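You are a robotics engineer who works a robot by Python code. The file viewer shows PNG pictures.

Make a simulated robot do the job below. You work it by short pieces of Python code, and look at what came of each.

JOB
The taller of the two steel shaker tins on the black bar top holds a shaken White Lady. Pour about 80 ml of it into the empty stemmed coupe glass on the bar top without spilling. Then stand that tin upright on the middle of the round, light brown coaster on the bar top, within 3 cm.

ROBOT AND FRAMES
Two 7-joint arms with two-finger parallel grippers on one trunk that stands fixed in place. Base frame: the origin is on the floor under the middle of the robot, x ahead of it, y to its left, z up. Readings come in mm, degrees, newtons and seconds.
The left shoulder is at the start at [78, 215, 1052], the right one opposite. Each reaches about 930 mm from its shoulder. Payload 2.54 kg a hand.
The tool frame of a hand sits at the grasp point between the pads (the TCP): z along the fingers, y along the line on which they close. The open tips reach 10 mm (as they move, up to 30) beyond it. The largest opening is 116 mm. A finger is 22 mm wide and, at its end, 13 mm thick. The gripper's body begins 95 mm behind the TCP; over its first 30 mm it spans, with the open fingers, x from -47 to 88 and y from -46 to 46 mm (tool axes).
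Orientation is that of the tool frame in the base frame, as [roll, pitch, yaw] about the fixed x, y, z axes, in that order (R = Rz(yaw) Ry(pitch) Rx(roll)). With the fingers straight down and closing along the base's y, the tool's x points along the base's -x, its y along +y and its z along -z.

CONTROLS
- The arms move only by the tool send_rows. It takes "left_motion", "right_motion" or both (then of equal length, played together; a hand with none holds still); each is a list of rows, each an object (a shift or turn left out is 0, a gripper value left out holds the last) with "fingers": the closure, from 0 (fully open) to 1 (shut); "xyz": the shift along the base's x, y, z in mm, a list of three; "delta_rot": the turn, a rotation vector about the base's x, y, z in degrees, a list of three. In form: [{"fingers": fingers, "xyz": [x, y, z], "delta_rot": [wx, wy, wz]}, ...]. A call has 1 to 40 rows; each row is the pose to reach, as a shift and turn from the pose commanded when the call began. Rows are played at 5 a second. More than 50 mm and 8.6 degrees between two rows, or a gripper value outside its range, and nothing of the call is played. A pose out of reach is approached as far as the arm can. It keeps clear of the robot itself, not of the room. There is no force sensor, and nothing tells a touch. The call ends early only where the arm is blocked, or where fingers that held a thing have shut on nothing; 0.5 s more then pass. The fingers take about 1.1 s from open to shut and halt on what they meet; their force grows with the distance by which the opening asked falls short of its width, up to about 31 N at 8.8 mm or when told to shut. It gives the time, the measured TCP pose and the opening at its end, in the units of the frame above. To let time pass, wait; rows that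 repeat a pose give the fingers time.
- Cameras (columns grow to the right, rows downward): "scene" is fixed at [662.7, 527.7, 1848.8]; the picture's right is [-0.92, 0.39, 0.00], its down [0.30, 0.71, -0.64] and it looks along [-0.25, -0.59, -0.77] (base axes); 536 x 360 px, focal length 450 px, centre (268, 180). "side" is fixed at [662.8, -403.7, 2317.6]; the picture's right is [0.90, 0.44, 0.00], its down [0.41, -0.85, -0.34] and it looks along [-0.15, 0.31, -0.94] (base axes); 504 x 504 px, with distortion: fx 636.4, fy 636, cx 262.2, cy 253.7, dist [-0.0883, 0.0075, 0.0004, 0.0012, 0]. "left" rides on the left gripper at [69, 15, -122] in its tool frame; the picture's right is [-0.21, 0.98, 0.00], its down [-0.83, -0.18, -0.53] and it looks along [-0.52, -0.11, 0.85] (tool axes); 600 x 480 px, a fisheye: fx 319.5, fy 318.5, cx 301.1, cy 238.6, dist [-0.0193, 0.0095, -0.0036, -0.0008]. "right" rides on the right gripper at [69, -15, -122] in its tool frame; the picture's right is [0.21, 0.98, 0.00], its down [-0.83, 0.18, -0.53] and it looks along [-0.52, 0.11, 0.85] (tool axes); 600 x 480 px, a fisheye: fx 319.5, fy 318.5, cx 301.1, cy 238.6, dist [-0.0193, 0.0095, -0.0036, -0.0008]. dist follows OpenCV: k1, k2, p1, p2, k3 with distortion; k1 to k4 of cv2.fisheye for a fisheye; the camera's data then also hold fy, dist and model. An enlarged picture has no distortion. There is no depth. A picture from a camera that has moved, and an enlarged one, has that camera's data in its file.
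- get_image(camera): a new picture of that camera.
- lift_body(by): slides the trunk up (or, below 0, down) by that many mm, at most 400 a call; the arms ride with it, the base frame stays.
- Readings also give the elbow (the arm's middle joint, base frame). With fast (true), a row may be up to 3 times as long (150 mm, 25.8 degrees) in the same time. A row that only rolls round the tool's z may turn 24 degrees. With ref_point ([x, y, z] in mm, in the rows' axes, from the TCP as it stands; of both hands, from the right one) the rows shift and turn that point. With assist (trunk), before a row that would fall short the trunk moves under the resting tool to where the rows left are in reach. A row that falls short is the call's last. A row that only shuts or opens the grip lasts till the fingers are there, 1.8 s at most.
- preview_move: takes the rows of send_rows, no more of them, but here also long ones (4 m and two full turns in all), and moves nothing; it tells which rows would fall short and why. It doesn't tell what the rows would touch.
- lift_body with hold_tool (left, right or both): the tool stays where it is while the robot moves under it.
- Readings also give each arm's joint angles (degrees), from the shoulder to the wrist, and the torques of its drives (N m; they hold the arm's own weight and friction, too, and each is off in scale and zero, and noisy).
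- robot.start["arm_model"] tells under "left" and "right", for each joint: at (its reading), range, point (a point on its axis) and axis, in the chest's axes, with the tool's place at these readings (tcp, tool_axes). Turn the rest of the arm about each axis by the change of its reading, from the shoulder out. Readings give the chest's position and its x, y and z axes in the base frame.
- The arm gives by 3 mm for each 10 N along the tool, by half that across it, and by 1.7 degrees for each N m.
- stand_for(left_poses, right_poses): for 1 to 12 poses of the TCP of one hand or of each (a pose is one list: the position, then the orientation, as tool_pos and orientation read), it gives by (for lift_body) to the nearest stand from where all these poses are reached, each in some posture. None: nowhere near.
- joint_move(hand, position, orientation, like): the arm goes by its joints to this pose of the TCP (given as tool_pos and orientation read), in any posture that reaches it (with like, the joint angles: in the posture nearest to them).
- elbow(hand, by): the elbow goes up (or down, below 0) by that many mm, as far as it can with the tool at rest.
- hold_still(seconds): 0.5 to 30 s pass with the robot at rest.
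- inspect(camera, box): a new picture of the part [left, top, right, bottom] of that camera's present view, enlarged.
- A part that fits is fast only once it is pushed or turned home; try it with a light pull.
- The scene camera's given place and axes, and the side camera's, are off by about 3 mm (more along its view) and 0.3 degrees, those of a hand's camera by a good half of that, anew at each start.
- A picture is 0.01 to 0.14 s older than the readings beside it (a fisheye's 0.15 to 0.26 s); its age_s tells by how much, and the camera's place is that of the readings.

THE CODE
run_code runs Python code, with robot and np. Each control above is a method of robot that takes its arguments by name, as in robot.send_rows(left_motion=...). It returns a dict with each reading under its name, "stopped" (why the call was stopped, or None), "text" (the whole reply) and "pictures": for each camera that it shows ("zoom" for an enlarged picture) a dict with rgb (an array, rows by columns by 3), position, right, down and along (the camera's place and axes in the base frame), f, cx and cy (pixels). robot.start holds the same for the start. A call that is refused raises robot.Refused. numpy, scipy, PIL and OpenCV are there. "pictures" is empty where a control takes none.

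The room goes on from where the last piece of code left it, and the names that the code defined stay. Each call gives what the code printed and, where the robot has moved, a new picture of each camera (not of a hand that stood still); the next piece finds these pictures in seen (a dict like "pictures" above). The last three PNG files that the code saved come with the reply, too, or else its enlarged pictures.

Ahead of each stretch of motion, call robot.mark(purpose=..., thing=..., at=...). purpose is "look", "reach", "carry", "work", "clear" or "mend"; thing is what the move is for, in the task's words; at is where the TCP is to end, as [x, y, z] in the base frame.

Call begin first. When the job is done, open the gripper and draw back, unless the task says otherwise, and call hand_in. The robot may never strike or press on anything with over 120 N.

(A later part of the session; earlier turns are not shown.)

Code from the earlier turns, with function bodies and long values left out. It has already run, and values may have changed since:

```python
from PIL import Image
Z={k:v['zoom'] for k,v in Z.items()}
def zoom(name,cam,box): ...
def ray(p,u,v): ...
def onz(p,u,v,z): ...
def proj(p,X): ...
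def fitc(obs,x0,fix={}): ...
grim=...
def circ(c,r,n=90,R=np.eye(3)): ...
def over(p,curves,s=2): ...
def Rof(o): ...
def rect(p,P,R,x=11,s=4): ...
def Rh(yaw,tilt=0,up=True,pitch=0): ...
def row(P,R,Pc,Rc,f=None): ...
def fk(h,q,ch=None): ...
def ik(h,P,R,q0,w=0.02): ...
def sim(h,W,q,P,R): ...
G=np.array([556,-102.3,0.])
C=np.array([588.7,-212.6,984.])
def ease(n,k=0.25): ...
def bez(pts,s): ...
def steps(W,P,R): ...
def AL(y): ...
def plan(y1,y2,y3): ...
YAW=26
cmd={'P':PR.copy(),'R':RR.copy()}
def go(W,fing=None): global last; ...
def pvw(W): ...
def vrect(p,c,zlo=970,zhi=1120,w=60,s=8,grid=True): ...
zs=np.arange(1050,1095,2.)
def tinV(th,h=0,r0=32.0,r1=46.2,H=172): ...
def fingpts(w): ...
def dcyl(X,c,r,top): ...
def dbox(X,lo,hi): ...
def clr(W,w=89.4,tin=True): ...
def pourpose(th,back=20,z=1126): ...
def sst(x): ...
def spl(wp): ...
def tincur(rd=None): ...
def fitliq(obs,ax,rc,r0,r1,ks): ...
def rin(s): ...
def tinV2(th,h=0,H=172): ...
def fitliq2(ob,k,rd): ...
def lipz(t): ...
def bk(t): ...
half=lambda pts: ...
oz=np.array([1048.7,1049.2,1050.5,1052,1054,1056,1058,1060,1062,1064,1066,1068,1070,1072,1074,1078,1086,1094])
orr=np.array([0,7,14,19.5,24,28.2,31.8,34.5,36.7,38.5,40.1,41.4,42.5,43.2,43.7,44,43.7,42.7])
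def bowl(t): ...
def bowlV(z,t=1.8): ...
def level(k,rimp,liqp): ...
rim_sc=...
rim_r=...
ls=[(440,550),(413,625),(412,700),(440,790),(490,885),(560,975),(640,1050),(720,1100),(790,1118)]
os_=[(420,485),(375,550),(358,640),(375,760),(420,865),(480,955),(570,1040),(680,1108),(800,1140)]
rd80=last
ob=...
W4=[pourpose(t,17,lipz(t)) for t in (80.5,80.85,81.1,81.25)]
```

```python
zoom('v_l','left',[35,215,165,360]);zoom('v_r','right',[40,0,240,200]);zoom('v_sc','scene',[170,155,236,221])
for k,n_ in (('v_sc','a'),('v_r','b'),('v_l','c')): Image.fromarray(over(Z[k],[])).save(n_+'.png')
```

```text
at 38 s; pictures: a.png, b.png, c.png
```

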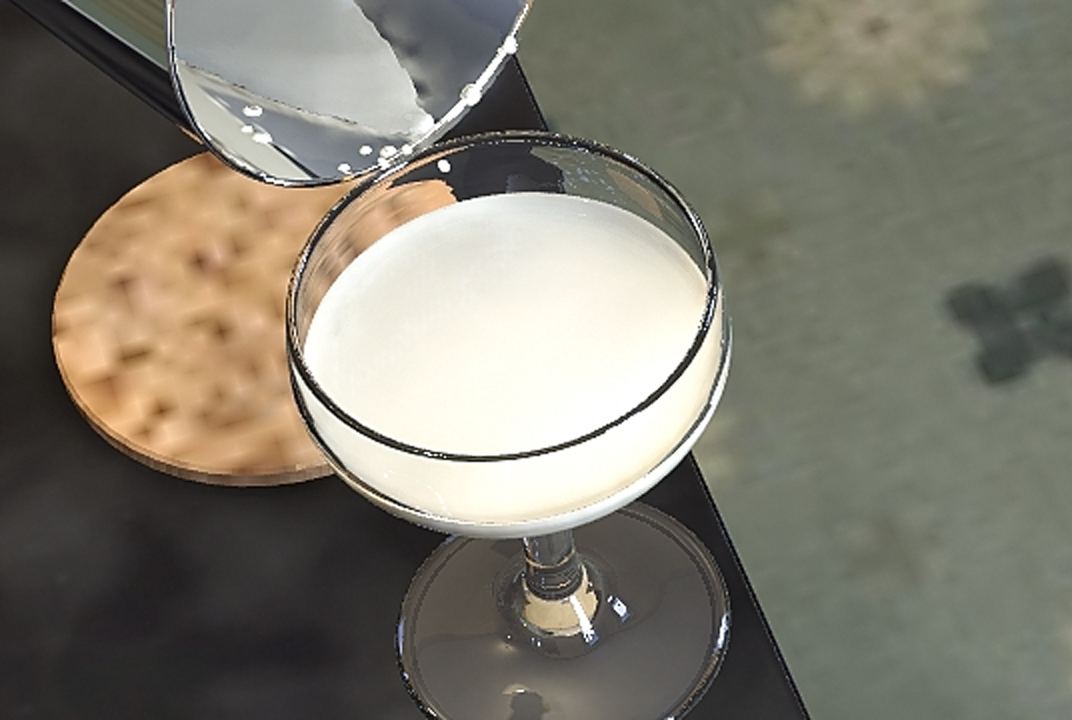

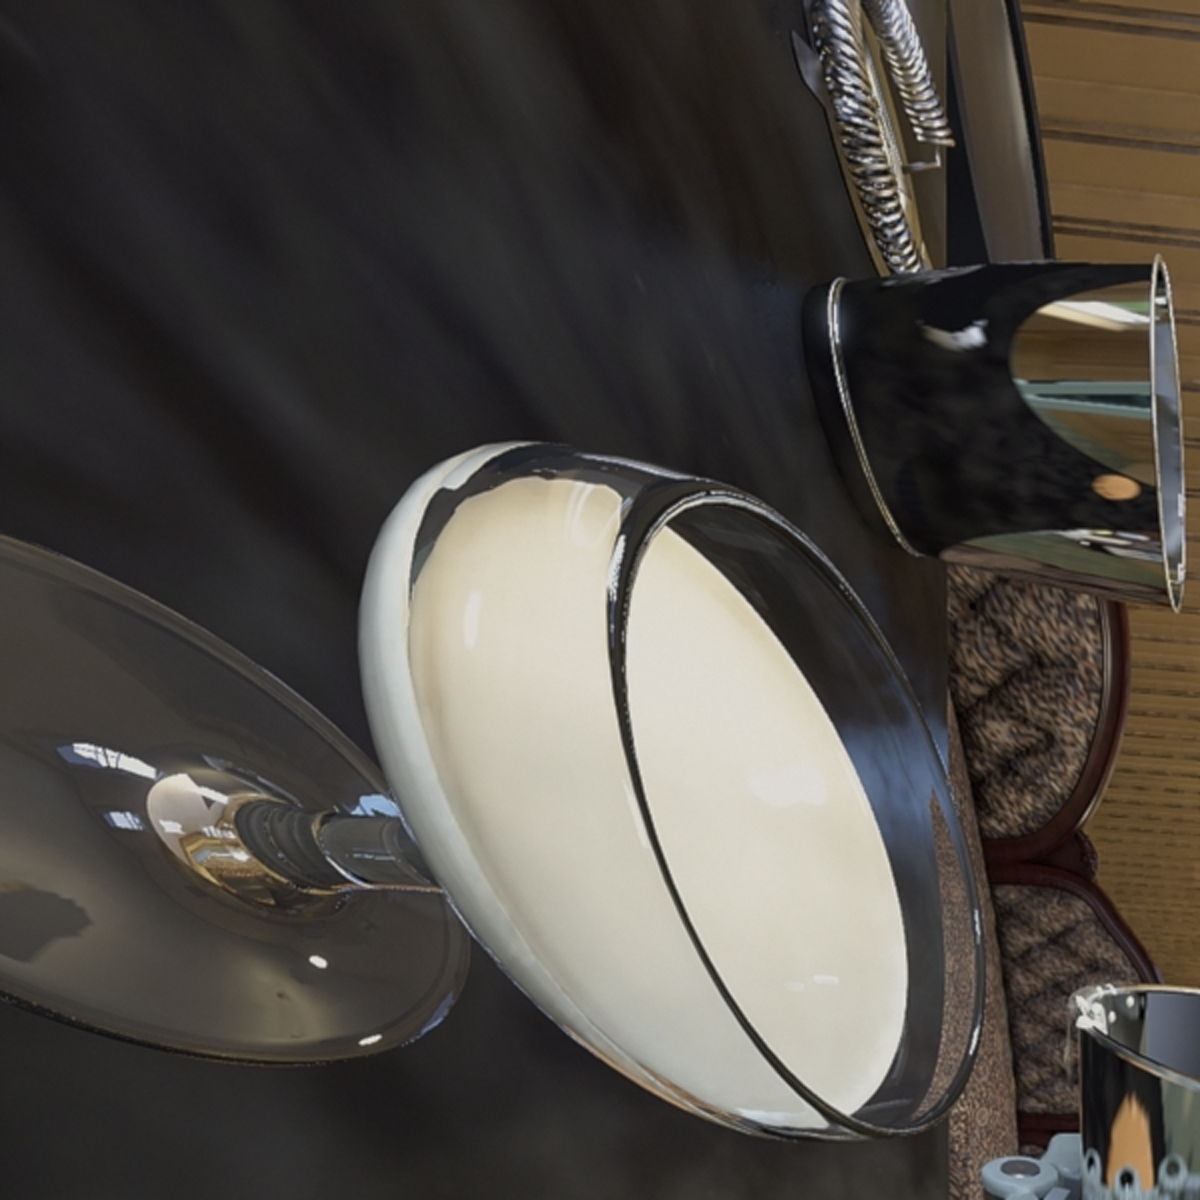

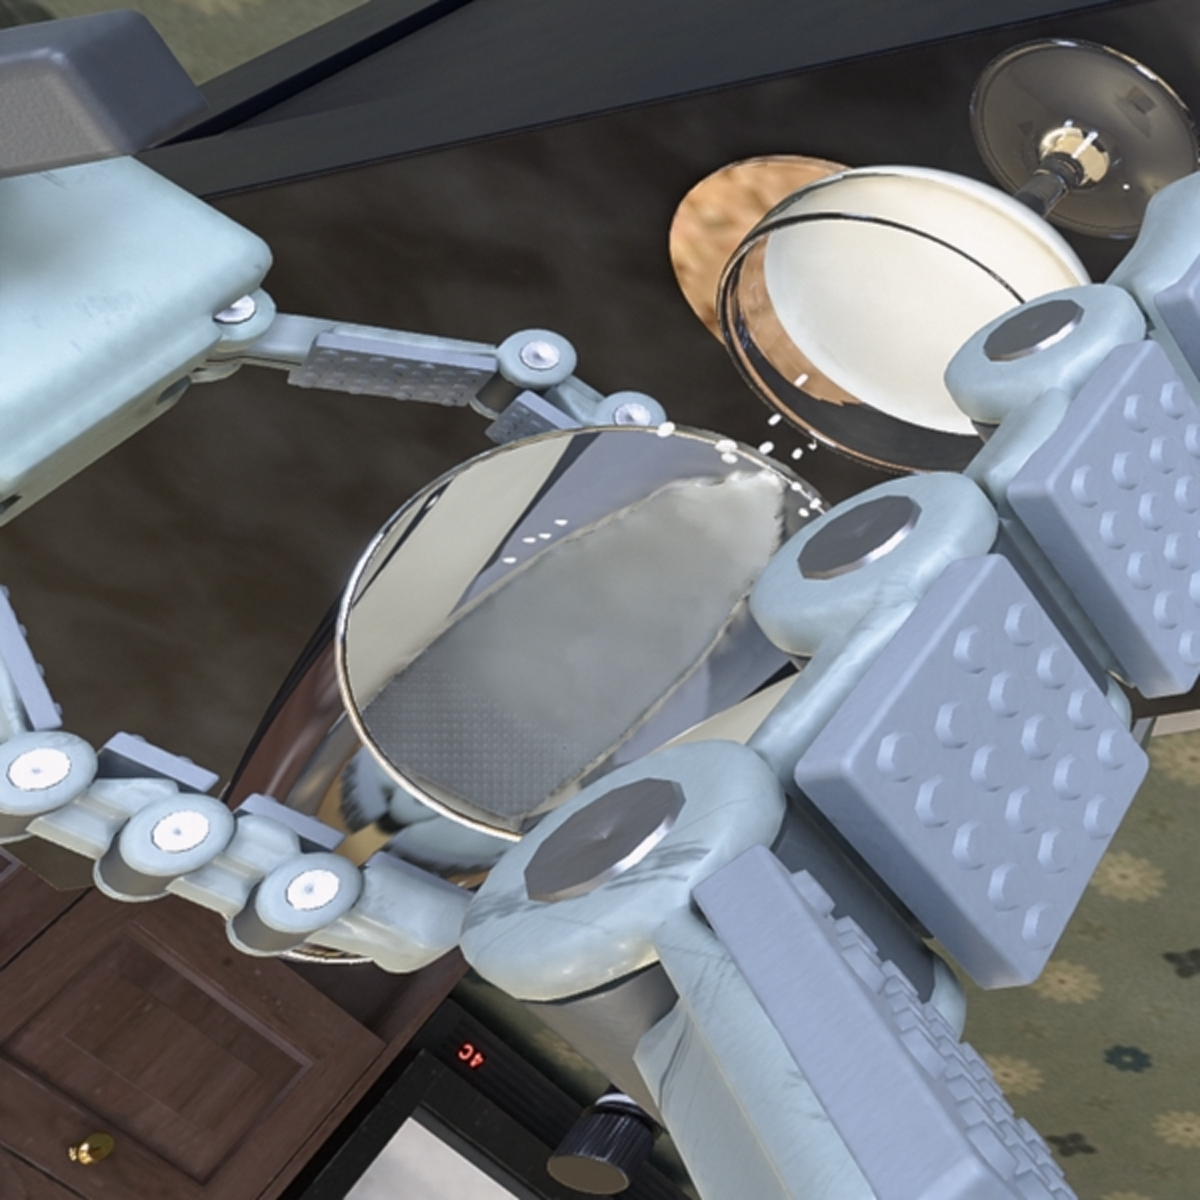

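```python
level('v_sc',rim_sc,[(306,350),(325,295),(380,240),(455,203),(535,192),(610,204),(670,237),(706,282)])
rim_r2=[(705,488),(795,533),(875,635),(938,770),(972,880),(981,990),(965,1088),(900,1130),(820,1102),(740,1012),(680,915),(637,800),(616,660),(626,545)]
level('v_r',rim_r2,[(665,524),(730,585),(790,655),(840,745),(880,835),(903,925),(906,1000),(890,1070),(853,1113)])
Y3=32;A3,L3=AL(Y3)
Pp=np.array([C[0],C[1],1114.6])-3.5*A3-4*L3
W5=[pourpose(t,b,z) for t,b,z in [(80,17,1131),(76.5,17,1133),(71.5,17,1138),(65.5,18,1146)]]
Pa=W5[-1][0];print(Pa,Pp)
f=spl([Pa,Pa*0.55+Pp*0.45+[0,0,22],Pp+[0,2,30],Pp+[0,0,12]])
tl=[58.5,51,43.5,36,28.5,21,14,8,3.5,1,0];sv=[0.07,0.15,0.24,0.34,0.45,0.56,0.67,0.77,0.86,0.94,1.0]
W5+=[(f(s),Rh(YAW+(Y3-YAW)*sst(s),-t)) for s,t in zip(sv,tl)]+[(Pp+[0,0,d],Rh(Y3)) for d in (7,3,0.8,0)]
clr(W5);print(steps(W5,cmd['P'],cmd['R']))
print(pvw(W5+[(Pp-90*A3+[0,0,25],Rh(Y3))]))
```

```text
v_sc rim [ 555.8 -102.2 1094.    41.9] 0.29
  free (array([ 555.8, -102.2, 1076.1,   41.8]), np.float64(0.12))
   [ 555.8 -102.2 1080.1   39. ] 0.91 [np.float64(115.4), np.float64(110.8), np.float64(106.3), np.float64(101.9)]
   [ 555.8 -102.2 1078.7   40. ] 0.58 [np.float64(107.5), np.float64(103.0), np.float64(98.7), np.float64(94.5)]
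   [ 555.8 -102.2 1077.2   41. ] 0.27 [np.float64(99.0), np.float64(94.7), np.float64(90.6), np.float64(86.6)]
v_r rim [ 555.3 -104.7 1094.    42.4] 0.65
  free (array([ 555.3, -104.7, 1075.4,   42.8]), np.float64(0.42))
   [ 555.3 -104.7 1078.    39. ] 1.19 [np.float64(103.5), np.float64(99.2), np.float64(95.0), np.float64(90.9)]
   [ 555.3 -104.7 1077.3   40. ] 0.9 [np.float64(99.5), np.float64(95.3), np.float64(91.2), np.float64(87.2)]
   [ 555.3 -104.7 1076.6   41. ] 0.65 [np.float64(95.6), np.float64(91.4), np.float64(87.4), np.float64(83.5)]
[ 587.04009452 -173.92572715 1170.31433043] [ 587.85150872 -217.84690981 1114.6       ]
[ 583. -166. 1170.] tilt 80.0 lip [ 563. -118. 1131.] glass t/f/b [32, 12, 63] small 249 lh 246 zmin 1114
[ 584. -168. 1168.] tilt 76.5 lip [ 563. -118. 1133.] glass t/f/b [33, 12, 65] small 250 lh 251 zmin 1105
[ 585. -170. 1168.] tilt 71.5 lip [ 563. -118. 1138.] glass t/f/b [34, 14, 68] small 252 lh 256 zmin 1095
[ 587. -174. 1170.] tilt 65.5 lip [ 564. -118. 1146.] glass t/f/b [38, 17, 71] small 256 lh 259 zmin 1086
[ 587. -179. 1170.] tilt 58.5 lip [ 563. -121. 1153.] glass t/f/b [40, 18, 76] small 261 lh 259 zmin 1073
[ 587. -185. 1169.] tilt 51.0 lip [ 562. -125. 1161.] glass t/f/b [42, 20, 81] small 268 lh 262 zmin 1061
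[ 587. -191. 1168.] tilt 43.5 lip [ 561. -131. 1168.] glass t/f/b [43, 22, 85] small 275 lh 268 zmin 1050
[ 587. -197. 1166.] tilt 36.0 lip [ 561. -139. 1174.] glass t/f/b [44, 24, 90] small 283 lh 277 zmin 1040
[ 588. -204. 1161.] tilt 28.5 lip [ 561. -147. 1178.] glass t/f/b [44, 26, 94] small 292 lh 290 zmin 1031
[ 588. -209. 1156.] tilt 21.0 lip [ 561. -156. 1181.] glass t/f/b [42, 28, 96] small 299 lh 305 zmin 1022
[ 588. -214. 1149.] tilt 14.0 lip [ 562. -163. 1181.] glass t/f/b [41, 29, 98] small 303 lh 316 zmin 1015
[ 588. -216. 1143.] tilt 8.0 lip [ 564. -169. 1180.] glass t/f/b [38, 30, 100] small 306 lh 322 zmin 1009
[ 588. -217. 1137.] tilt 3.5 lip [ 565. -173. 1178.] glass t/f/b [36, 29, 99] small 307 lh 327 zmin 1004
[ 588. -218. 1131.] tilt 1.0 lip [ 566. -175. 1175.] glass t/f/b [34, 26, 99] small 307 lh 329 zmin 1000
[ 588. -218. 1127.] tilt 0.0 lip [ 566. -176. 1171.] glass t/f/b [33, 24, 99] small 307 lh 330 zmin 996
[ 588. -218. 1122.] tilt 0.0 lip [ 566. -176. 1166.] glass t/f/b [33, 20, 99] small 307 lh 333 zmin 991
[ 588. -218. 1118.] tilt 0.0 lip [ 566. -176. 1162.] glass t/f/b [33, 17, 99] small 307 lh 335 zmin 987
[ 588. -218. 1115.] tilt 0.0 lip [ 566. -176. 1160.] glass t/f/b [33, 16, 99] small 307 lh 336 zmin 985
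[ 588. -218. 1115.] tilt 0.0 lip [ 566. -176. 1159.] glass t/f/b [32, 16, 99] small 307 lh 336 zmin 984
[7.8 7.6]
every row is in reach
at 39 s; pictures: scene, side
```

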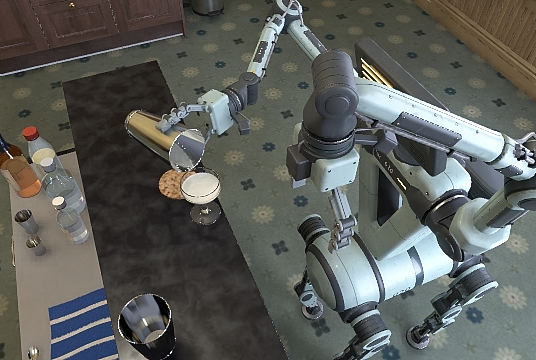

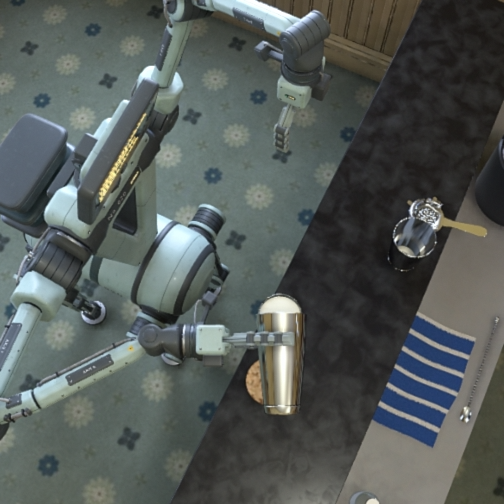

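```python
robot.mark(purpose='carry',thing='taller steel shaker tin to the coaster',at=[float(v) for v in Pp])
go(W5)
cur=tincur()+[circ([C[0],C[1],985],50)]
Image.fromarray(over(zoom('w_sc','scene',[125,85,275,230]),cur)).save('a.png')
Image.fromarray(over(zoom('w_si','side',[205,280,345,420]),cur)).save('b.png')
Image.fromarray(over(zoom('w_r','right',[190,10,460,280]),cur[:1])).save('c.png')
```

```text
time_s: 42.6
left_tool_pos: [441.0, 193.8, 1306.6]
left_orientation: [-180.0, 0.1, 180.0]
left_gripper_width: 115.8
left_joint angles: [168.4, 16.8, -144.9, 62.9, -22.6, 115.2, -156.7]
left_joint torques: [11.59, -2.07, 1.69, -6.67, 0.13, -0.22, 0.13]
left_elbow: [159.7, 305.6, 1383.8]
right_tool_pos: [588.6, -218.3, 1117.1]
right_orientation: [-54.7, -89.9, -93.6]
right_gripper_width: 89.4
right_joint angles: [129.5, 83.3, -119.3, 127.5, 33.6, -12.8, -114.8]
right_joint torques: [9.72, -6.55, 7.95, -2.66, -0.3, 0.72, 0.21]
right_elbow: [126.3, -561.4, 1082.3]
right joints allow a turn about the tool's z of: [300.0, -80.0]
trunk travel left (down, up): [-289.0, 0.0]
chest position: [47.9, 0.2, 1053.0]
chest axes: [[1.0, 0.0, 0.0001], [0.0, 1.0, 0.0], [-0.0001, 0.0, 1.0]]
err [ 0.7 -0.5  2.5] [ 0.1  -0.01 -0.3 ]
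at 43 s; pictures: scene, right, side, a.png, b.png, c.png
```

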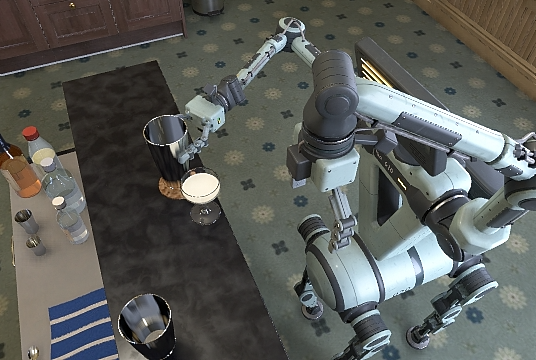

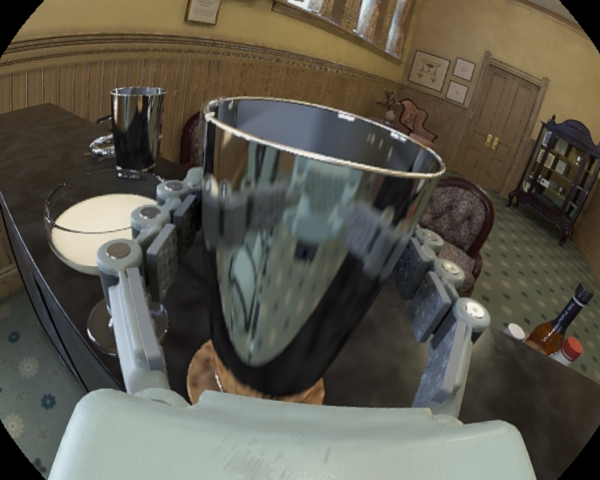

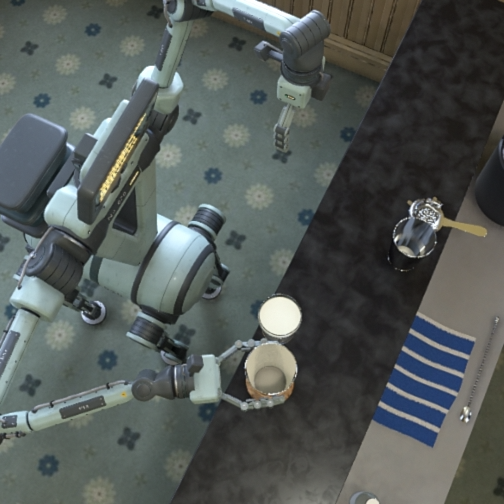

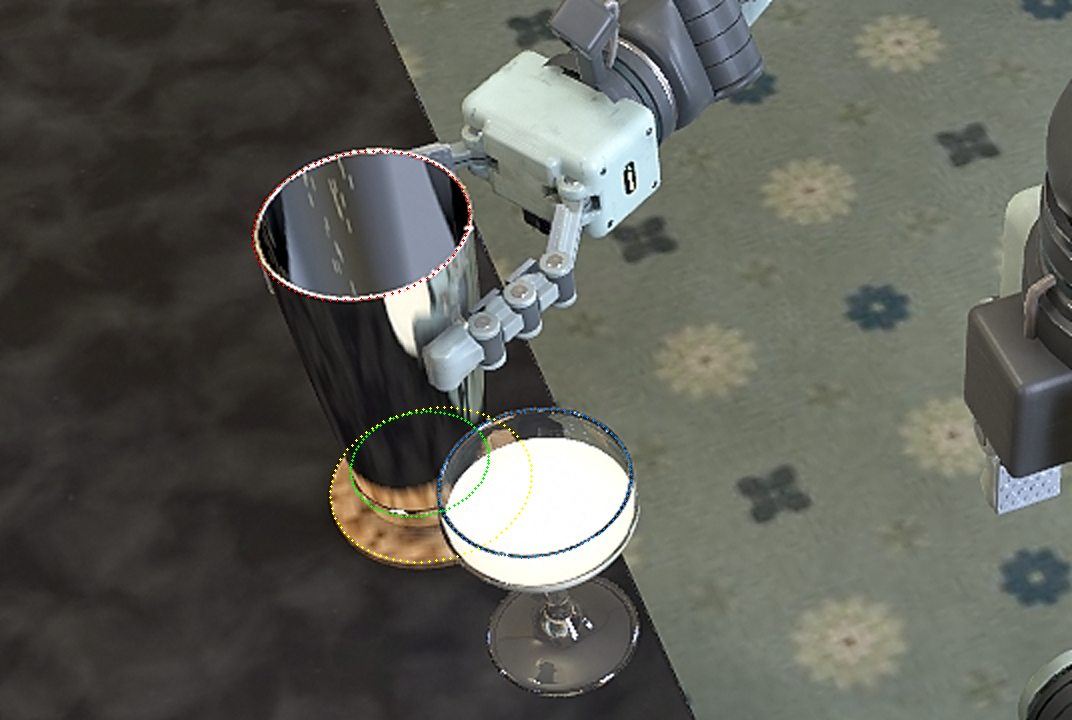

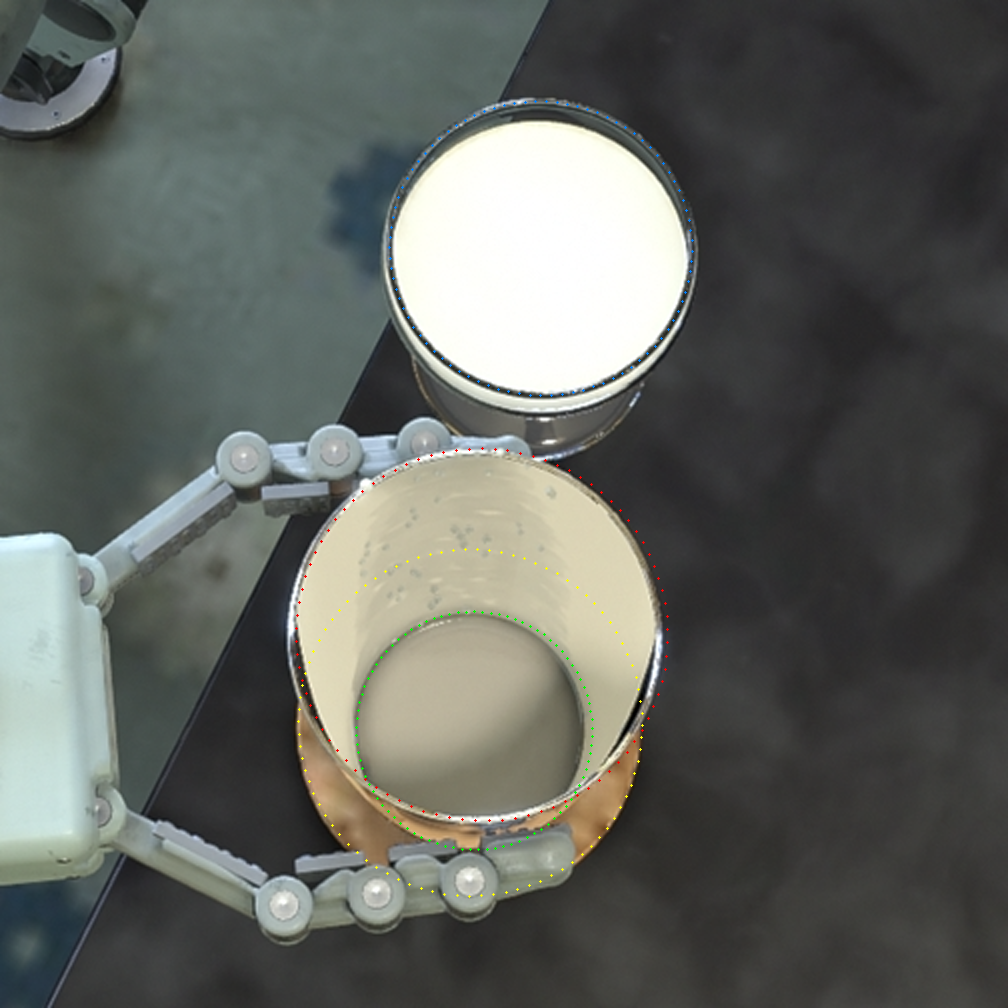

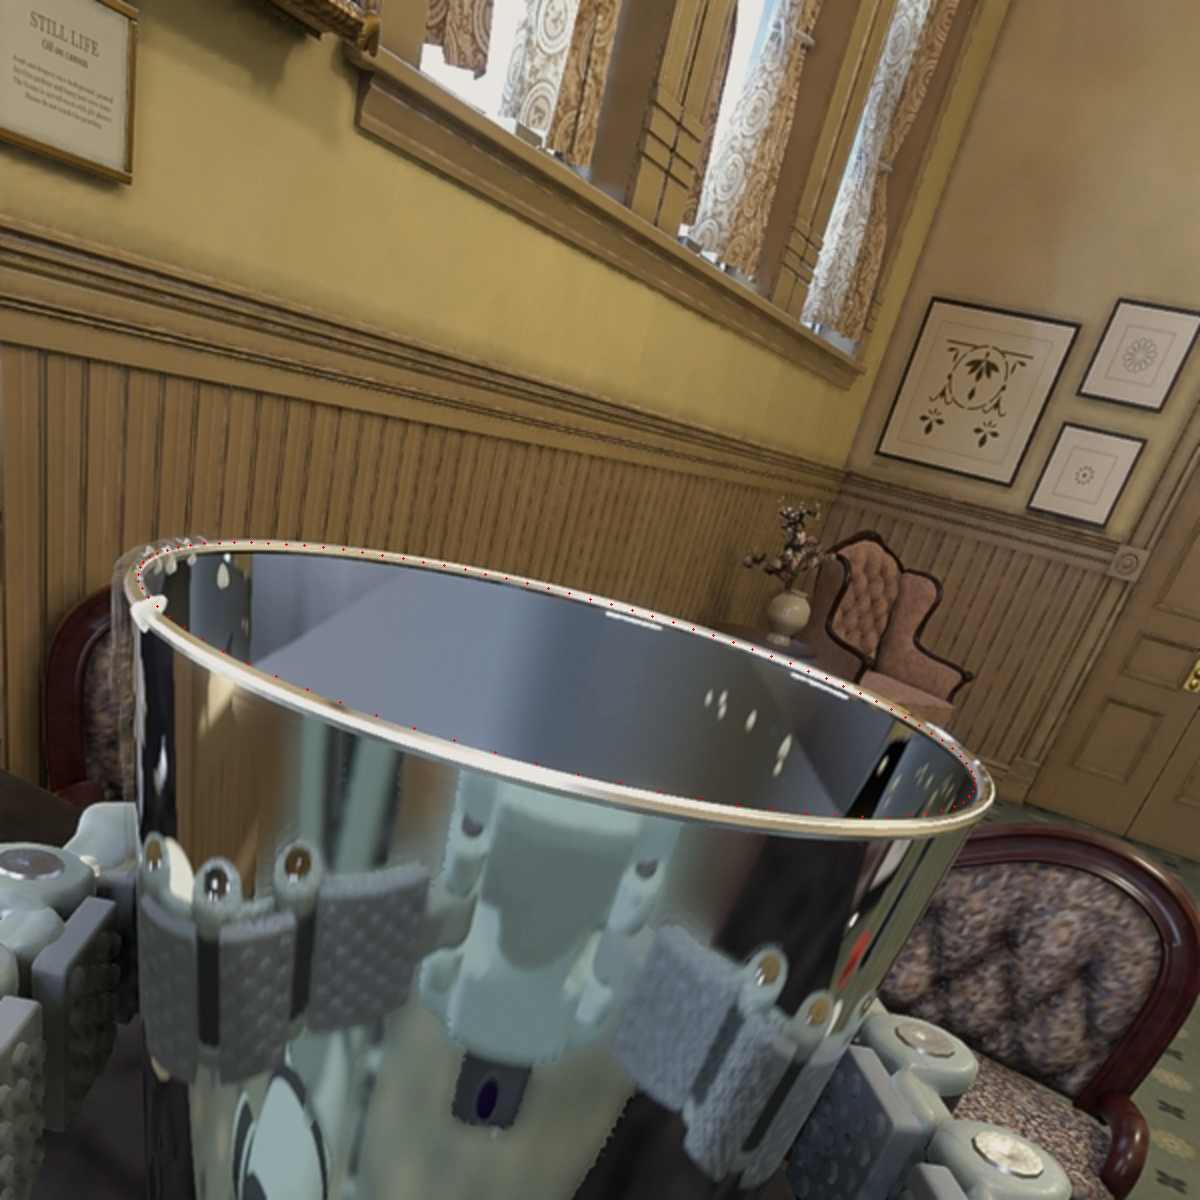

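```python
Pq=Pp+[0,0,1.5];Pend=Pq-105*A3+[0,0,35]
es=ease(8,0.35)
W6=[(Pp,Rh(Y3))]+[(Pq+(Pend-Pq)*s,Rh(Y3)) for s in es]
fg=[0.1]*5+[0.05,0,0,0]
pv=pvw(W6);print(pv,[round(dcyl(fingpts(116*(1-g))@R.T+P,G,44,1095)) for (P,R),g in zip(W6,fg)])
if 'every row' in pv:
    robot.mark(purpose='clear',thing='taller steel shaker tin',at=[float(v) for v in Pend])
    go(W6,fg)
    Image.fromarray(over(zoom('e_sc','scene',[125,100,275,235]),[])).save('a.png')
    Image.fromarray(over(zoom('e_si','side',[205,280,345,420]),[circ([C[0],C[1],1160.5],47.2),circ(G+[0,0,1094],41.9)])).save('b.png')
    Image.fromarray(over(zoom('e_r','right',[90,90,400,400]),[])).save('c.png')
```

```text
every row is in reach [10, 13, 20, 32, 45, 60, 75, 87, 92]
time_s: 45.3
left_tool_pos: [441.1, 193.9, 1306.5]
left_orientation: [-180.0, 0.1, 180.0]
left_gripper_width: 115.8
left_joint angles: [168.3, 16.8, -144.9, 62.9, -22.6, 115.2, -156.7]
left_joint torques: [12.08, -2.46, 1.68, -6.82, 0.11, -0.19, 0.11]
left_elbow: [161.5, 306.6, 1379.4]
right_tool_pos: [499.6, -272.5, 1150.8]
right_orientation: [-42.9, -89.9, -104.9]
right_gripper_width: 115.9
right_joint angles: [139.8, 103.6, -112.4, 134.4, 93.4, -26.3, -172.8]
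right_joint torques: [5.99, -8.23, 7.2, -2.13, -0.09, 1.61, 0.2]
right_elbow: [44.0, -558.6, 998.9]
right joints allow a turn about the tool's z of: [340.0, 0.0]
trunk travel left (down, up): [-289.0, 0.0]
chest position: [48.0, 0.2, 1052.9]
chest axes: [[1.0, 0.0, 0.0], [0.0, 1.0, 0.0], [0.0, 0.0, 1.0]]
err [ 0.8  1.  -0.3] [ 0.1  -0.03  0.2 ]
at 45 s; pictures: scene, right, side, a.png, b.png, c.png
```

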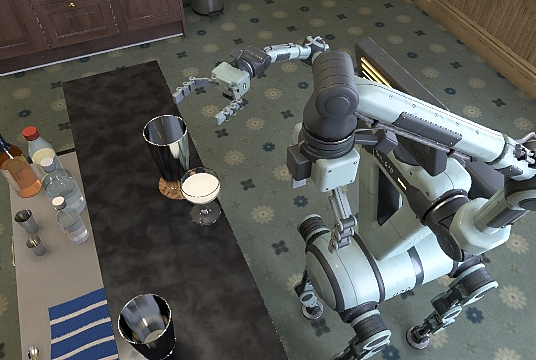

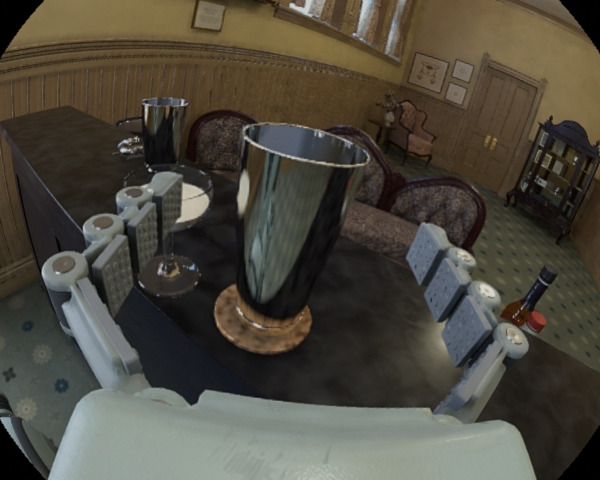

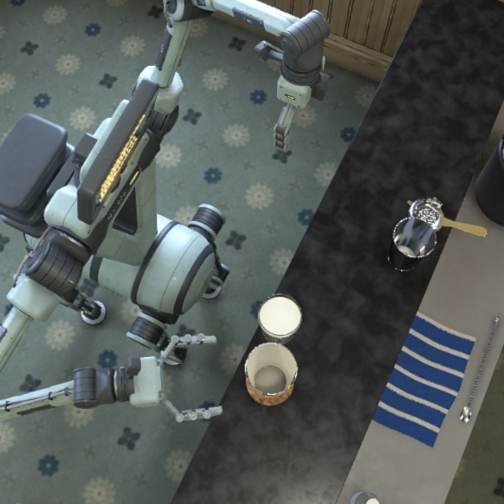

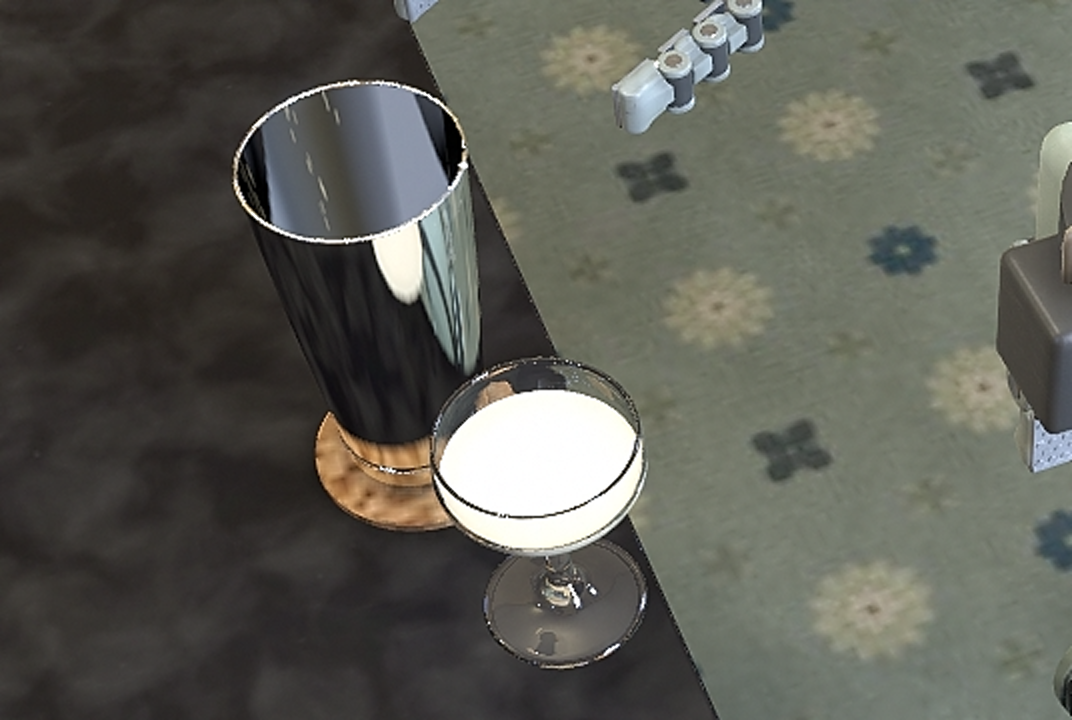

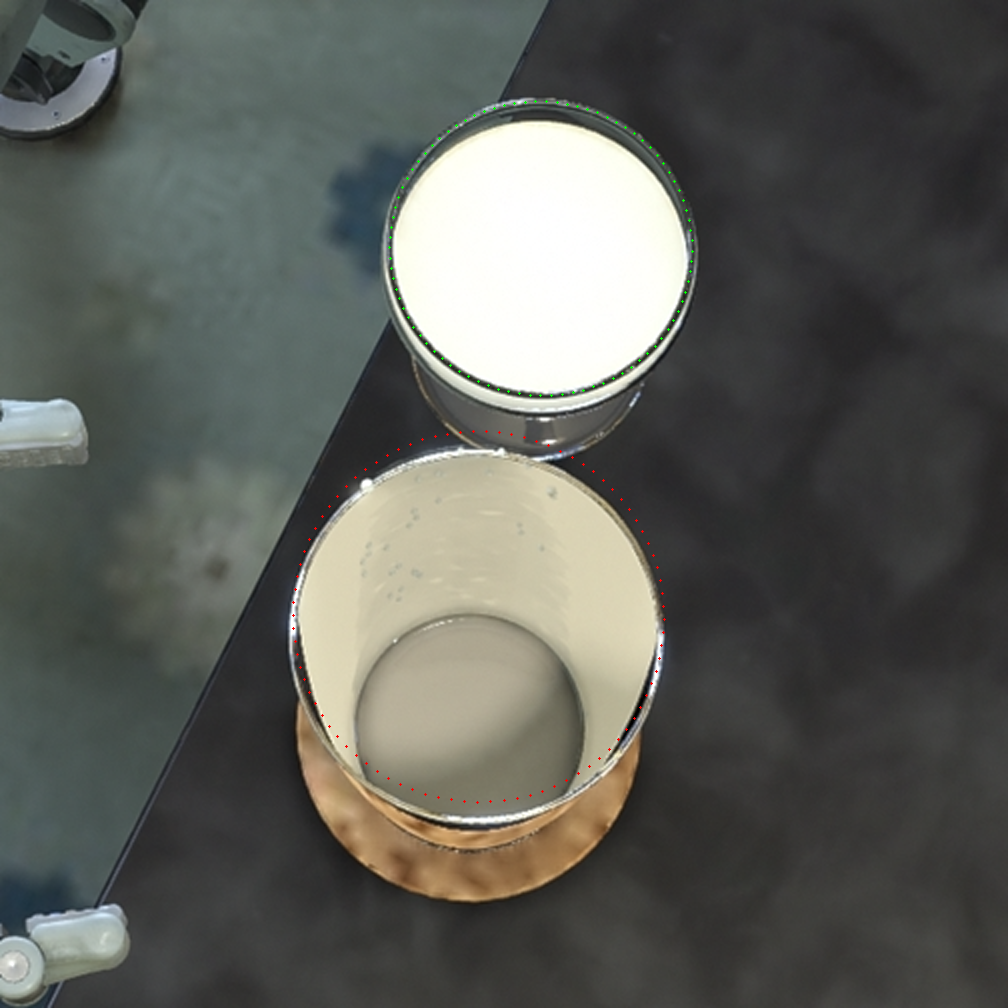

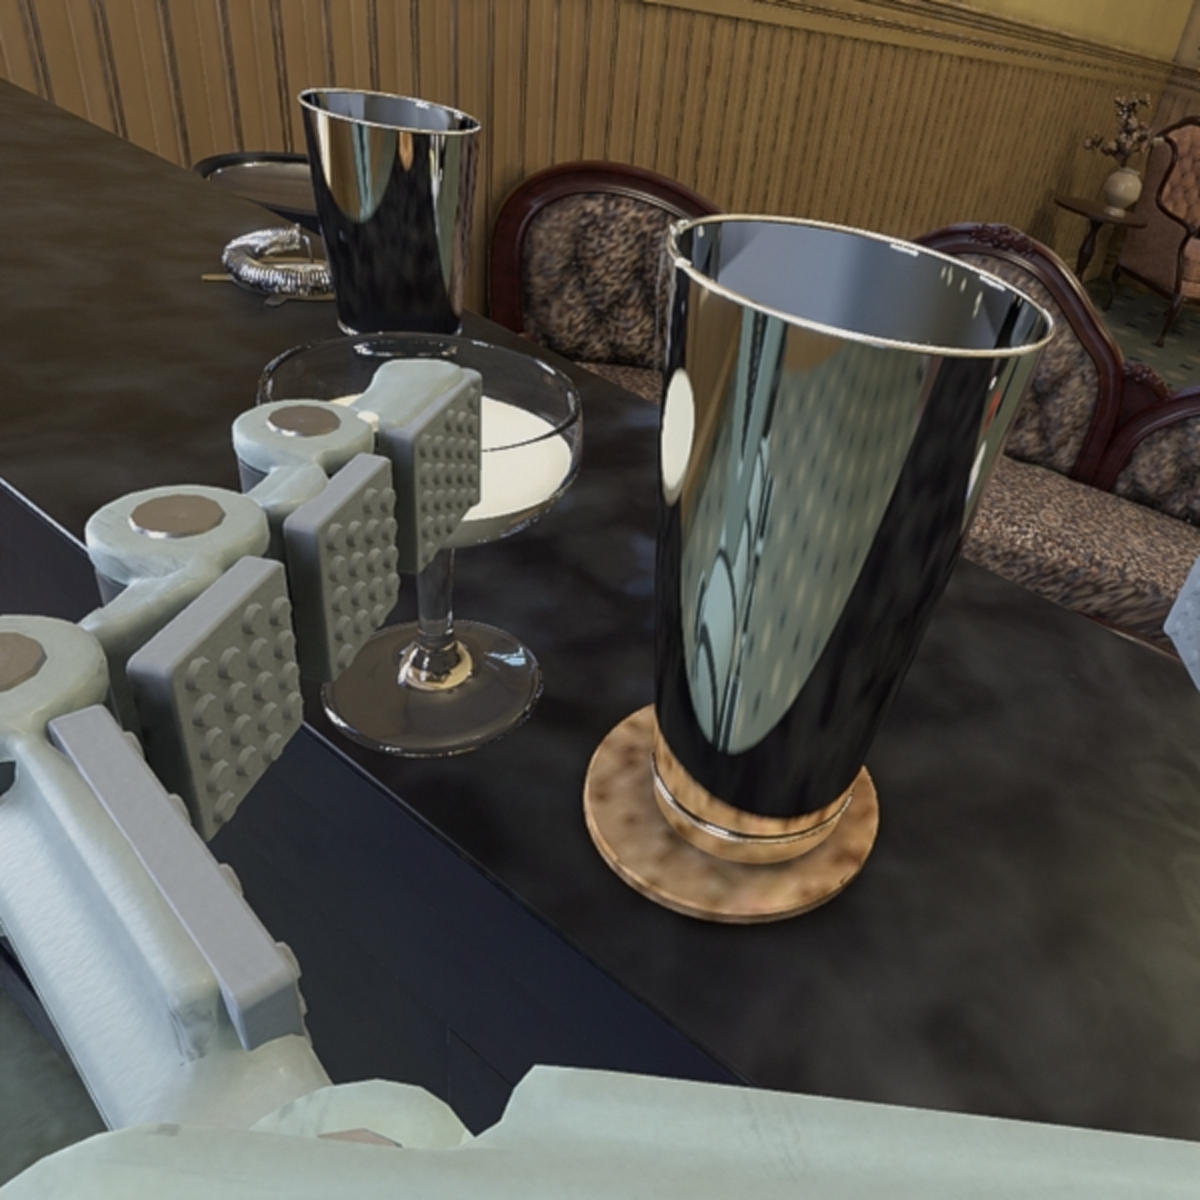

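Request:
hand_in()

```text
Handed in.
```

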